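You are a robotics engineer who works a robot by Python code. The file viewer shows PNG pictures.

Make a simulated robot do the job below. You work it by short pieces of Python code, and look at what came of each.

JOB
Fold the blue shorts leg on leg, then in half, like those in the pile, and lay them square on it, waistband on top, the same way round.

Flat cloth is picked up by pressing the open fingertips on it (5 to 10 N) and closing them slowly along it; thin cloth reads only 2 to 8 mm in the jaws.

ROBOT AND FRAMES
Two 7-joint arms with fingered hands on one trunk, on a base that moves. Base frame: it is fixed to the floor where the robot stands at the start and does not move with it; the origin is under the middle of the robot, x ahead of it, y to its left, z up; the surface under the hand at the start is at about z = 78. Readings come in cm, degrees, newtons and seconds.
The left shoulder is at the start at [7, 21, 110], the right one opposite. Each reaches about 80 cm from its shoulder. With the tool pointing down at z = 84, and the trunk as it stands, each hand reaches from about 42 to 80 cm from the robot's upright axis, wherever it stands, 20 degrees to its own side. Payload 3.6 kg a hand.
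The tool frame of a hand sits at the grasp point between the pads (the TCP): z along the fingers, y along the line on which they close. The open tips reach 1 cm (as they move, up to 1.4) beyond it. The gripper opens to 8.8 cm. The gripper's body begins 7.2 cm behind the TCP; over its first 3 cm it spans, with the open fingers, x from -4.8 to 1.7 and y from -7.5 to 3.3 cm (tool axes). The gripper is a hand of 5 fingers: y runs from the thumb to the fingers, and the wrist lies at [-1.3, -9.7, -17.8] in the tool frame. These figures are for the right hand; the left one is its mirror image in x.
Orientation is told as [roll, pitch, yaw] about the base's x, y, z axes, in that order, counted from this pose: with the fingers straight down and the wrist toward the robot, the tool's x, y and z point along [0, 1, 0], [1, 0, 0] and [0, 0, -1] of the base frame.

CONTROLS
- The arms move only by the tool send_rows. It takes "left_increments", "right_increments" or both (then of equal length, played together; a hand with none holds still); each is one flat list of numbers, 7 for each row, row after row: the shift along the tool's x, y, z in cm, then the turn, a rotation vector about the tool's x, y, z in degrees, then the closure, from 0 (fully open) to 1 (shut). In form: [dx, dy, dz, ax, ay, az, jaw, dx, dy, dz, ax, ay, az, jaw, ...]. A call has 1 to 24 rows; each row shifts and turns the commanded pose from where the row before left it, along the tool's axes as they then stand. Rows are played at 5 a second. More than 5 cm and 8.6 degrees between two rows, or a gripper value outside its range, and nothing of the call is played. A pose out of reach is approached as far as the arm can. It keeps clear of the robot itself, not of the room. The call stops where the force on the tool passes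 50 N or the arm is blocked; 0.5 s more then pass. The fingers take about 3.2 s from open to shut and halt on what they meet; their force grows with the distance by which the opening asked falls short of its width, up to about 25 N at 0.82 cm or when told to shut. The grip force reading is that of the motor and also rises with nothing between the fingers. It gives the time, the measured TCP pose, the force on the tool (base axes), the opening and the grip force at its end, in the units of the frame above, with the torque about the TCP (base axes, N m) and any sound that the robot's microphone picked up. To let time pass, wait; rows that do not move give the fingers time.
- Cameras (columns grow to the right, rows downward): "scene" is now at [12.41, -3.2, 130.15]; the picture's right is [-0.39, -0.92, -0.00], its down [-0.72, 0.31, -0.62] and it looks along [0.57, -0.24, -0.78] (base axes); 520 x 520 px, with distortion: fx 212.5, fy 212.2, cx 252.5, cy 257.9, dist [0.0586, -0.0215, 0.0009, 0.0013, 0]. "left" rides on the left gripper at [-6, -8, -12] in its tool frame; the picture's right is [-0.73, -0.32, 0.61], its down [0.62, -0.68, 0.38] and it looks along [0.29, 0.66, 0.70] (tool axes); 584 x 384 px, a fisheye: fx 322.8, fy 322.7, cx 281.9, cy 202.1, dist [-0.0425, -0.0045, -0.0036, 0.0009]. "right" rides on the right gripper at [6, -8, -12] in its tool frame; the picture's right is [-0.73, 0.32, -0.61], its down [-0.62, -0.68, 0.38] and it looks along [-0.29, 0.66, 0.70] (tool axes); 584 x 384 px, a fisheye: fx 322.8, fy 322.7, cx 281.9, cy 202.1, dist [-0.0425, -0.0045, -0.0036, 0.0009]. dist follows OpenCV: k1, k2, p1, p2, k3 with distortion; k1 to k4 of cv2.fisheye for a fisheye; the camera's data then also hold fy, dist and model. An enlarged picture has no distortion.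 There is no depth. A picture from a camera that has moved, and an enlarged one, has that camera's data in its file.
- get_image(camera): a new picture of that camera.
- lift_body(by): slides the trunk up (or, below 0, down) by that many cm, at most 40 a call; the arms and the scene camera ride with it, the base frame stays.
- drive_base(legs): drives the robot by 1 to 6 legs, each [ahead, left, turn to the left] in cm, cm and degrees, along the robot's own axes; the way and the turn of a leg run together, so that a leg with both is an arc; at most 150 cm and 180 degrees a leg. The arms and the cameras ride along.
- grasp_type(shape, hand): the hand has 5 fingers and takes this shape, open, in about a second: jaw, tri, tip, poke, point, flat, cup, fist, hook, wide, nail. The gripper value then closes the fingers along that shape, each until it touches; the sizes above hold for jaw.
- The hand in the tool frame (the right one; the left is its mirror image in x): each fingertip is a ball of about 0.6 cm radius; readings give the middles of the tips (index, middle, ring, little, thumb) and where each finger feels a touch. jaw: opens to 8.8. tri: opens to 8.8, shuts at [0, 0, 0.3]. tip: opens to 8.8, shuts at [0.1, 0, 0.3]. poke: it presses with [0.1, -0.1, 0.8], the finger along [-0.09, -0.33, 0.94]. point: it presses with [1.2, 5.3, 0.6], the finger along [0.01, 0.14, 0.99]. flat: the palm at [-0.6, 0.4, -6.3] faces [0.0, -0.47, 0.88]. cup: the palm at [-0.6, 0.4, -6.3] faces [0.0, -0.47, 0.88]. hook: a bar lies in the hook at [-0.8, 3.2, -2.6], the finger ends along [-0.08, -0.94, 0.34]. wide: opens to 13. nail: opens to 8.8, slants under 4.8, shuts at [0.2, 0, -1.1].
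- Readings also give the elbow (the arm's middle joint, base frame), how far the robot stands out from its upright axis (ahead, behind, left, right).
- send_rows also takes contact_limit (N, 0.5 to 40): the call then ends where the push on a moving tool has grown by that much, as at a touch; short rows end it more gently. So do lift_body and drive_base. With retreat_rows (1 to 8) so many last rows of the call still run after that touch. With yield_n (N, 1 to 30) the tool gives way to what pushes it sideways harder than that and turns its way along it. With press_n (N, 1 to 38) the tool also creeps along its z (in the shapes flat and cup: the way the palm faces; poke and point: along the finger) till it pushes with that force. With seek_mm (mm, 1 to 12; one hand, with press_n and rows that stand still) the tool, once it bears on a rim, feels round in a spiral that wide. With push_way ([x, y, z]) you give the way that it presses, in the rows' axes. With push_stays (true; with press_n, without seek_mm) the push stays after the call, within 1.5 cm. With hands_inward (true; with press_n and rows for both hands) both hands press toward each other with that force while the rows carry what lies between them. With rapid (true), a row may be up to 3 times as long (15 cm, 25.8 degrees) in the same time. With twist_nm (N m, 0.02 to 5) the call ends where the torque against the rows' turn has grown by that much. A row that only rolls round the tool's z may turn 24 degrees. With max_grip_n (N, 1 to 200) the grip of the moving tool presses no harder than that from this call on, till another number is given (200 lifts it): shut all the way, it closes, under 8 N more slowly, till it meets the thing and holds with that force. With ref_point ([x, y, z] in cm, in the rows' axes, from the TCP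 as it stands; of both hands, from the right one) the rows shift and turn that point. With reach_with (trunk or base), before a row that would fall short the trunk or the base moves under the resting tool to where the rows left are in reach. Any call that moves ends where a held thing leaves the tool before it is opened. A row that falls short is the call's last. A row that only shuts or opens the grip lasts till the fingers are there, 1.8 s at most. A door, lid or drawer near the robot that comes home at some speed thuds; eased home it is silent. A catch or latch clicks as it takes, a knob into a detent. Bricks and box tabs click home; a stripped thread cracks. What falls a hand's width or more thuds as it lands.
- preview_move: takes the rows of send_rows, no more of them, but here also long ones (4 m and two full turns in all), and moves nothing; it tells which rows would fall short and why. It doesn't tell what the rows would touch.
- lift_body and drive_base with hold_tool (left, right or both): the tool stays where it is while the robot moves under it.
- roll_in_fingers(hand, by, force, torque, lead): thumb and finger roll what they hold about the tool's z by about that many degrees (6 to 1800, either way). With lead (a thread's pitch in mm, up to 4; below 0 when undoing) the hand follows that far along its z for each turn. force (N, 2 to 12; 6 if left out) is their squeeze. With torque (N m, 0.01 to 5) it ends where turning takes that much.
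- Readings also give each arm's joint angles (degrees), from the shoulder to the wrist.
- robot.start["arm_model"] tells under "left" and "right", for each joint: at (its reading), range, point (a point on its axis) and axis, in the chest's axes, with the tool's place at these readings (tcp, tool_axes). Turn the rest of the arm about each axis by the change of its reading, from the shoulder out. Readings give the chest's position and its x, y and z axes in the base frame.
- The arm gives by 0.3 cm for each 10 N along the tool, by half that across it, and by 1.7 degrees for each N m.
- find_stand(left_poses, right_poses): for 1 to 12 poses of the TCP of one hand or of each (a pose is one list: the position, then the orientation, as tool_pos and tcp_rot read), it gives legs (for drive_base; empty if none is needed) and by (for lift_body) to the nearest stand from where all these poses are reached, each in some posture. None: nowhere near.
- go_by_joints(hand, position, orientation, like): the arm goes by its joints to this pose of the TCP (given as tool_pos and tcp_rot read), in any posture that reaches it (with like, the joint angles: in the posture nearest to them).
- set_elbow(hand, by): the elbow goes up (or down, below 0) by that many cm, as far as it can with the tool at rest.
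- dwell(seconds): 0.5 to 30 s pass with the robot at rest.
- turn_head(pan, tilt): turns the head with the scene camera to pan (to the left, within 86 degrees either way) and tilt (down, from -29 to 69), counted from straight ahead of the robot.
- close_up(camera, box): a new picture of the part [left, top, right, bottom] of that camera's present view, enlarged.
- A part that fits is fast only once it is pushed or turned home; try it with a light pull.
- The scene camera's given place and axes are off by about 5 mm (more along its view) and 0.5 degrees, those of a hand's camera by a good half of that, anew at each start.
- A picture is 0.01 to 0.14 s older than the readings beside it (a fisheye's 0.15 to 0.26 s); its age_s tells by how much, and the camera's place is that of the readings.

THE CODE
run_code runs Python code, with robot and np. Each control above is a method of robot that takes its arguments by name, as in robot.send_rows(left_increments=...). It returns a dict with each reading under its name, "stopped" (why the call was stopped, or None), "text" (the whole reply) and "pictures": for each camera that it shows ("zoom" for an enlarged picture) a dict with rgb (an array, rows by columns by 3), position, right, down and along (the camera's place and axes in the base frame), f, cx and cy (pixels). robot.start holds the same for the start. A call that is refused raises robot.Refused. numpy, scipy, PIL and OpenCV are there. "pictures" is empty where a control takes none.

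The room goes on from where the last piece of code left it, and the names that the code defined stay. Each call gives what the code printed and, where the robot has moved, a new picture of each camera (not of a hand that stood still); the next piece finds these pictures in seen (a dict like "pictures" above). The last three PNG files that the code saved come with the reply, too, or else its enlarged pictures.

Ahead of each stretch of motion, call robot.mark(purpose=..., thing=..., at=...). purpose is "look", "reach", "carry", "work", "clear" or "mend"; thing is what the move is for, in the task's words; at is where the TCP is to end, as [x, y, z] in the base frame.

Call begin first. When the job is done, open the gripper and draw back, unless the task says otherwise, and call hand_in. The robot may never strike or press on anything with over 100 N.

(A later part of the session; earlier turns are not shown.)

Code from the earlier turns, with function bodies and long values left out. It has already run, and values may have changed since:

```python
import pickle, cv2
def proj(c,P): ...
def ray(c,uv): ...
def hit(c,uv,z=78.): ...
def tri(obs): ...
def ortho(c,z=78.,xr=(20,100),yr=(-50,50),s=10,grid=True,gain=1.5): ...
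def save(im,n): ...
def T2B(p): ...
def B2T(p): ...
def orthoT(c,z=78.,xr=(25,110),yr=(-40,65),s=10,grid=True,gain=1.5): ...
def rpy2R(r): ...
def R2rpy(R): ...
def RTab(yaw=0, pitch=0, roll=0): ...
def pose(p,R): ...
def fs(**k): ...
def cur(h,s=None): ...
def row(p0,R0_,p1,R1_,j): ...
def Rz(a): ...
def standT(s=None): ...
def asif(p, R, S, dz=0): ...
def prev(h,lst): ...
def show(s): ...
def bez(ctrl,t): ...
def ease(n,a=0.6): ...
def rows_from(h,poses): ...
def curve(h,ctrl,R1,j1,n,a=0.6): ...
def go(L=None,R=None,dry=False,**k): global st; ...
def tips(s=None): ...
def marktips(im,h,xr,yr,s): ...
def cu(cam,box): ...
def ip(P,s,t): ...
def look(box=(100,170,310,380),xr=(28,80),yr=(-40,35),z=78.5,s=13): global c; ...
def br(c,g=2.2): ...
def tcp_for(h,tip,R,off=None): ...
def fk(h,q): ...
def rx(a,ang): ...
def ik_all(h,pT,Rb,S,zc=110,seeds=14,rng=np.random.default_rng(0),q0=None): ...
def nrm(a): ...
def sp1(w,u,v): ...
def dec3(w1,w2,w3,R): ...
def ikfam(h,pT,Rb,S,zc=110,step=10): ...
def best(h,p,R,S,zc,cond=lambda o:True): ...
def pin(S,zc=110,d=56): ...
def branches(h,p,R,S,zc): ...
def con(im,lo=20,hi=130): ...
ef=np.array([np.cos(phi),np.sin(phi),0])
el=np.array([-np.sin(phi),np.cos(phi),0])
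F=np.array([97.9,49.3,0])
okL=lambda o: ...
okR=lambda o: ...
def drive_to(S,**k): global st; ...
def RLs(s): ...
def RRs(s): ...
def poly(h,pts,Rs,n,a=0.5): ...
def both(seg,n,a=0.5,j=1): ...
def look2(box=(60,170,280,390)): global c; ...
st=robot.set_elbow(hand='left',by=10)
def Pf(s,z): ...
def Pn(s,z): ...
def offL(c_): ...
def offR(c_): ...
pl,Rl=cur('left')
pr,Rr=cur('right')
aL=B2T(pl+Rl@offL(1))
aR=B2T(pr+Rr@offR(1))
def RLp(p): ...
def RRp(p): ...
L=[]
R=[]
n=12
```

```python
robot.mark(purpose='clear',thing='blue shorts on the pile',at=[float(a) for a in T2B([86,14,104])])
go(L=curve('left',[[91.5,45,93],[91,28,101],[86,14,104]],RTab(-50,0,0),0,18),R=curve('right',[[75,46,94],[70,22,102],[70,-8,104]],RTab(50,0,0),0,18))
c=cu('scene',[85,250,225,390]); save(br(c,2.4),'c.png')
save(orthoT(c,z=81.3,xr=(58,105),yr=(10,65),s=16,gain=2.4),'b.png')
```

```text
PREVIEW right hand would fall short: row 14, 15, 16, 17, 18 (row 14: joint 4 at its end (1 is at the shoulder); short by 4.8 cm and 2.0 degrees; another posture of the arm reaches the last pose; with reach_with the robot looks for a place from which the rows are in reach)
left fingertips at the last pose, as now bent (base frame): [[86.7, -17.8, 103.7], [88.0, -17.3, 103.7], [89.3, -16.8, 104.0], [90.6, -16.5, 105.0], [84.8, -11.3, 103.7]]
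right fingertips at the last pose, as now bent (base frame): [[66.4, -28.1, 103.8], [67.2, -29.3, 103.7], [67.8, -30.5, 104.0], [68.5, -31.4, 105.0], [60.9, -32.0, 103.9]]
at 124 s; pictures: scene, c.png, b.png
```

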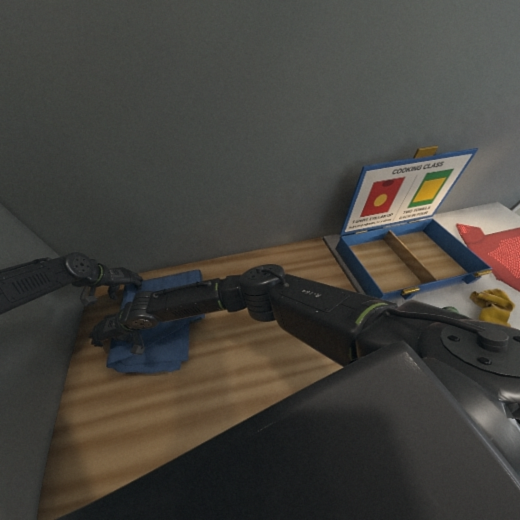

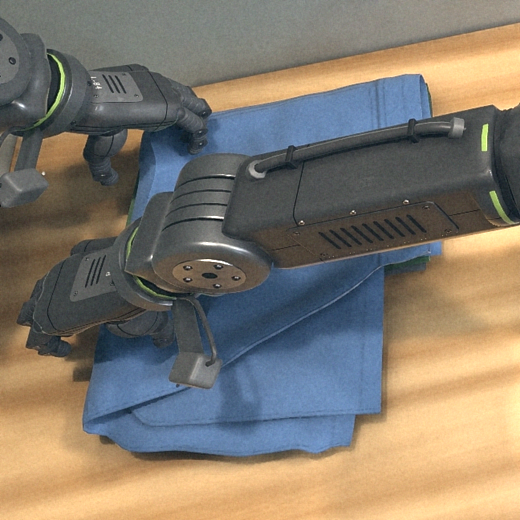

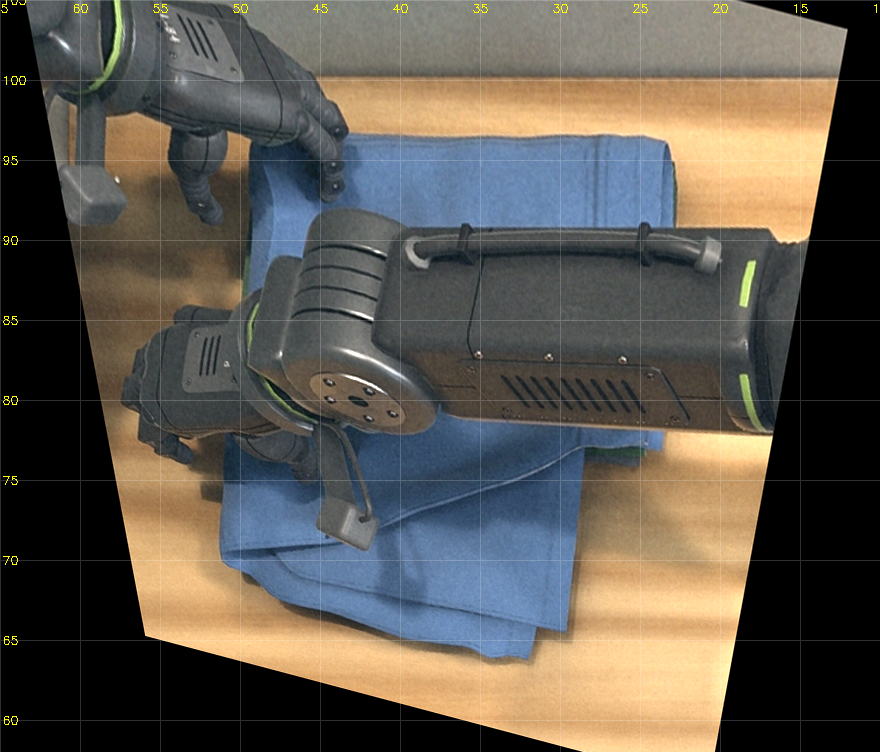

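```python
robot.mark(purpose='clear',thing='blue shorts on the pile',at=[float(a) for a in T2B([90,20,103])])
r=go(L=curve('left',[[91.5,45,93],[91.5,30,101],[90,20,103]],RTab(-55,0,0),0,18),R=curve('right',[[75,46,94],[73,24,100],[77,0,100]],RTab(55,0,0),0,18))
c=cu('scene',[85,250,225,390]); save(br(c,2.4),'c.png')
save(orthoT(c,z=81.3,xr=(58,105),yr=(10,65),s=16,gain=2.4),'b.png')
```

```text
t 128.6 stopped None stand [33.5 17.5  7.8] chest z 126.7
left T [ 90.    19.93 103.  ] rpyT [ -0.1   0.  -54.9] F [-0.3, 0.9, -0.5] open 8.5 grip 0.0 elbowT [ 66.4  47.2 133.7] q [106.5, 12.2, -126.1, 81.9, 119.6, -24.8, -9.2]
right T [ 7.715e+01 -4.000e-02  1.000e+02] rpyT [ 0.1 -0.1 54.9] F [-0.3, -0.1, 0.2] open 8.19 grip 0.0 elbowT [ 54.5 -31.3 123.3] q [57.9, 80.7, -74.5, 129.6, 73.4, -43.7, 3.6]
at 129 s; pictures: scene, right, left, c.png, b.png
```

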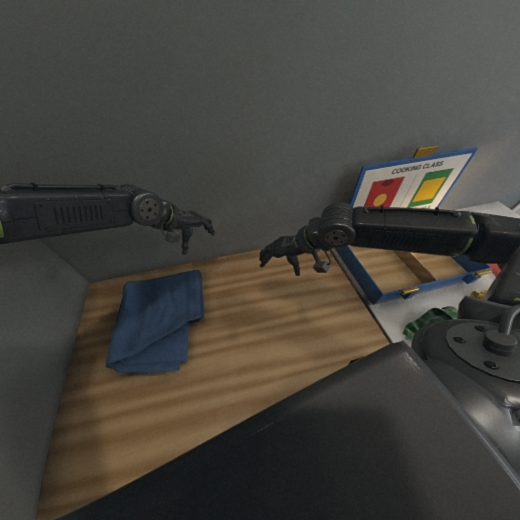

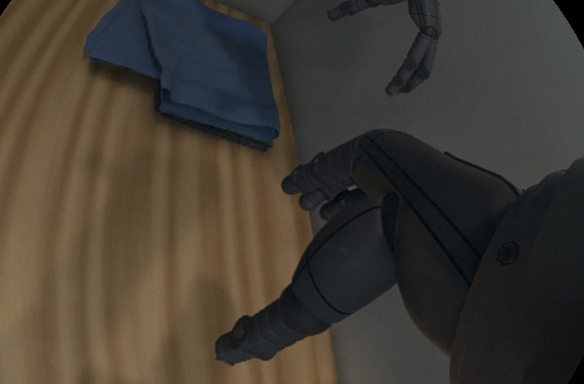

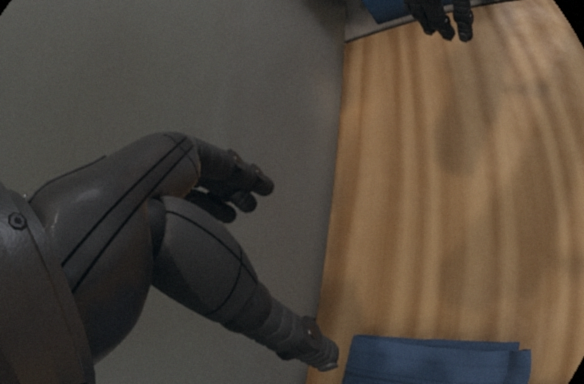

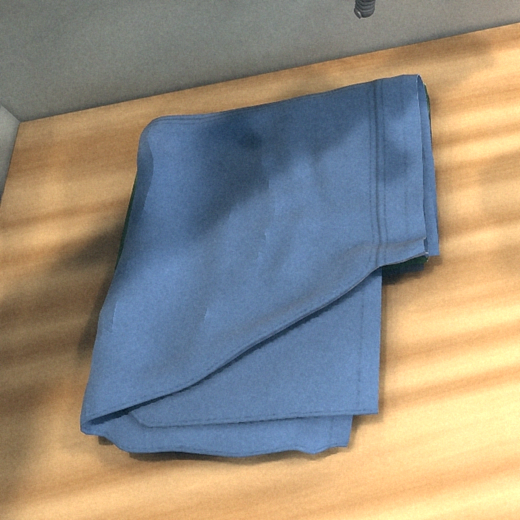

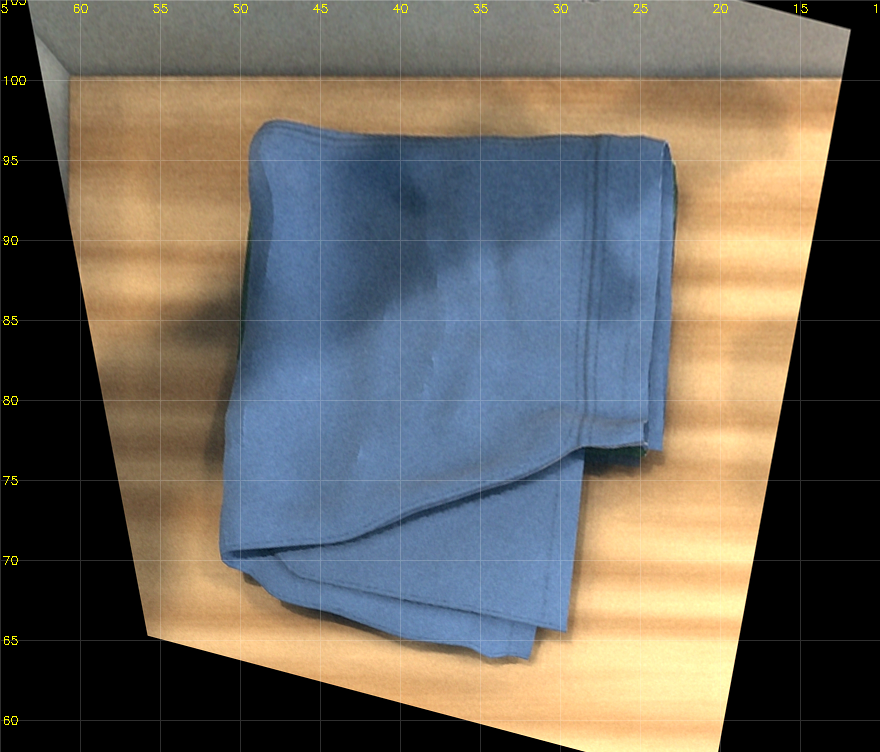

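```python
im=orthoT(c,z=81.0,xr=(58,105),yr=(10,65),s=16,gain=2.4)
G=np.array([[97.9,49.1],[95.6,23.0],[77,24.6],[77,28.5],[76,31.5],[68,31.9],[66.2,33.3],[68.7,48],[71,51.4]])
cv2.polylines(im,[np.int32([[(65-v)*16,(105-u)*16] for u,v in G])],True,(255,60,60),1); save(im,'b.png')
a=cu('right',[70,0,300,180]); save(br(a,3.2),'a.png')
w=cu('scene',[320,130,520,370]); save(br(w,1.8),'c.png')
print(robot.dwell.__doc__ if False else '', st['left_opening'],st['right_opening'])
```

```text
8.5 8.19
at 131 s; pictures: b.png, a.png, c.png
```

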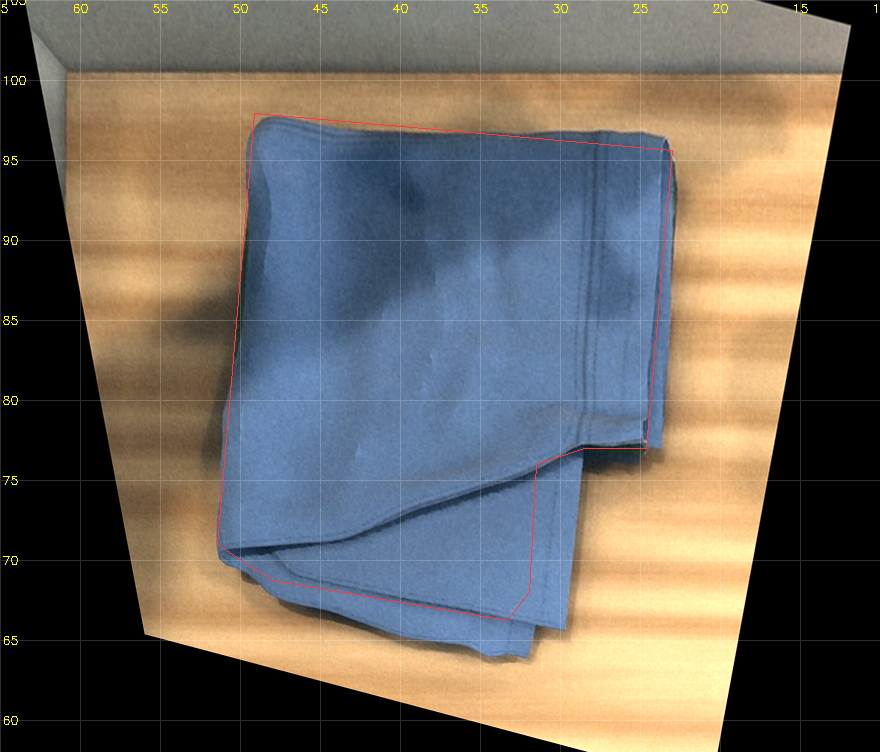

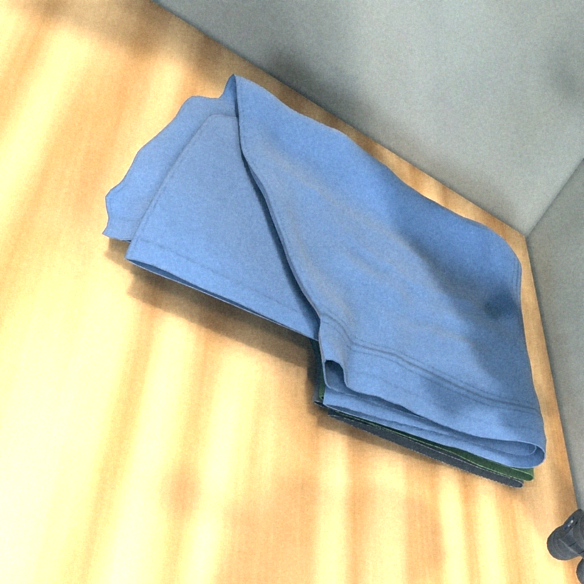

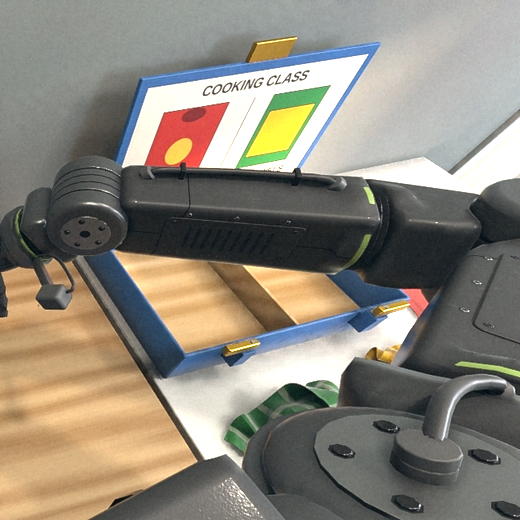

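Request:
hand_in()

```text
Handed in.
```

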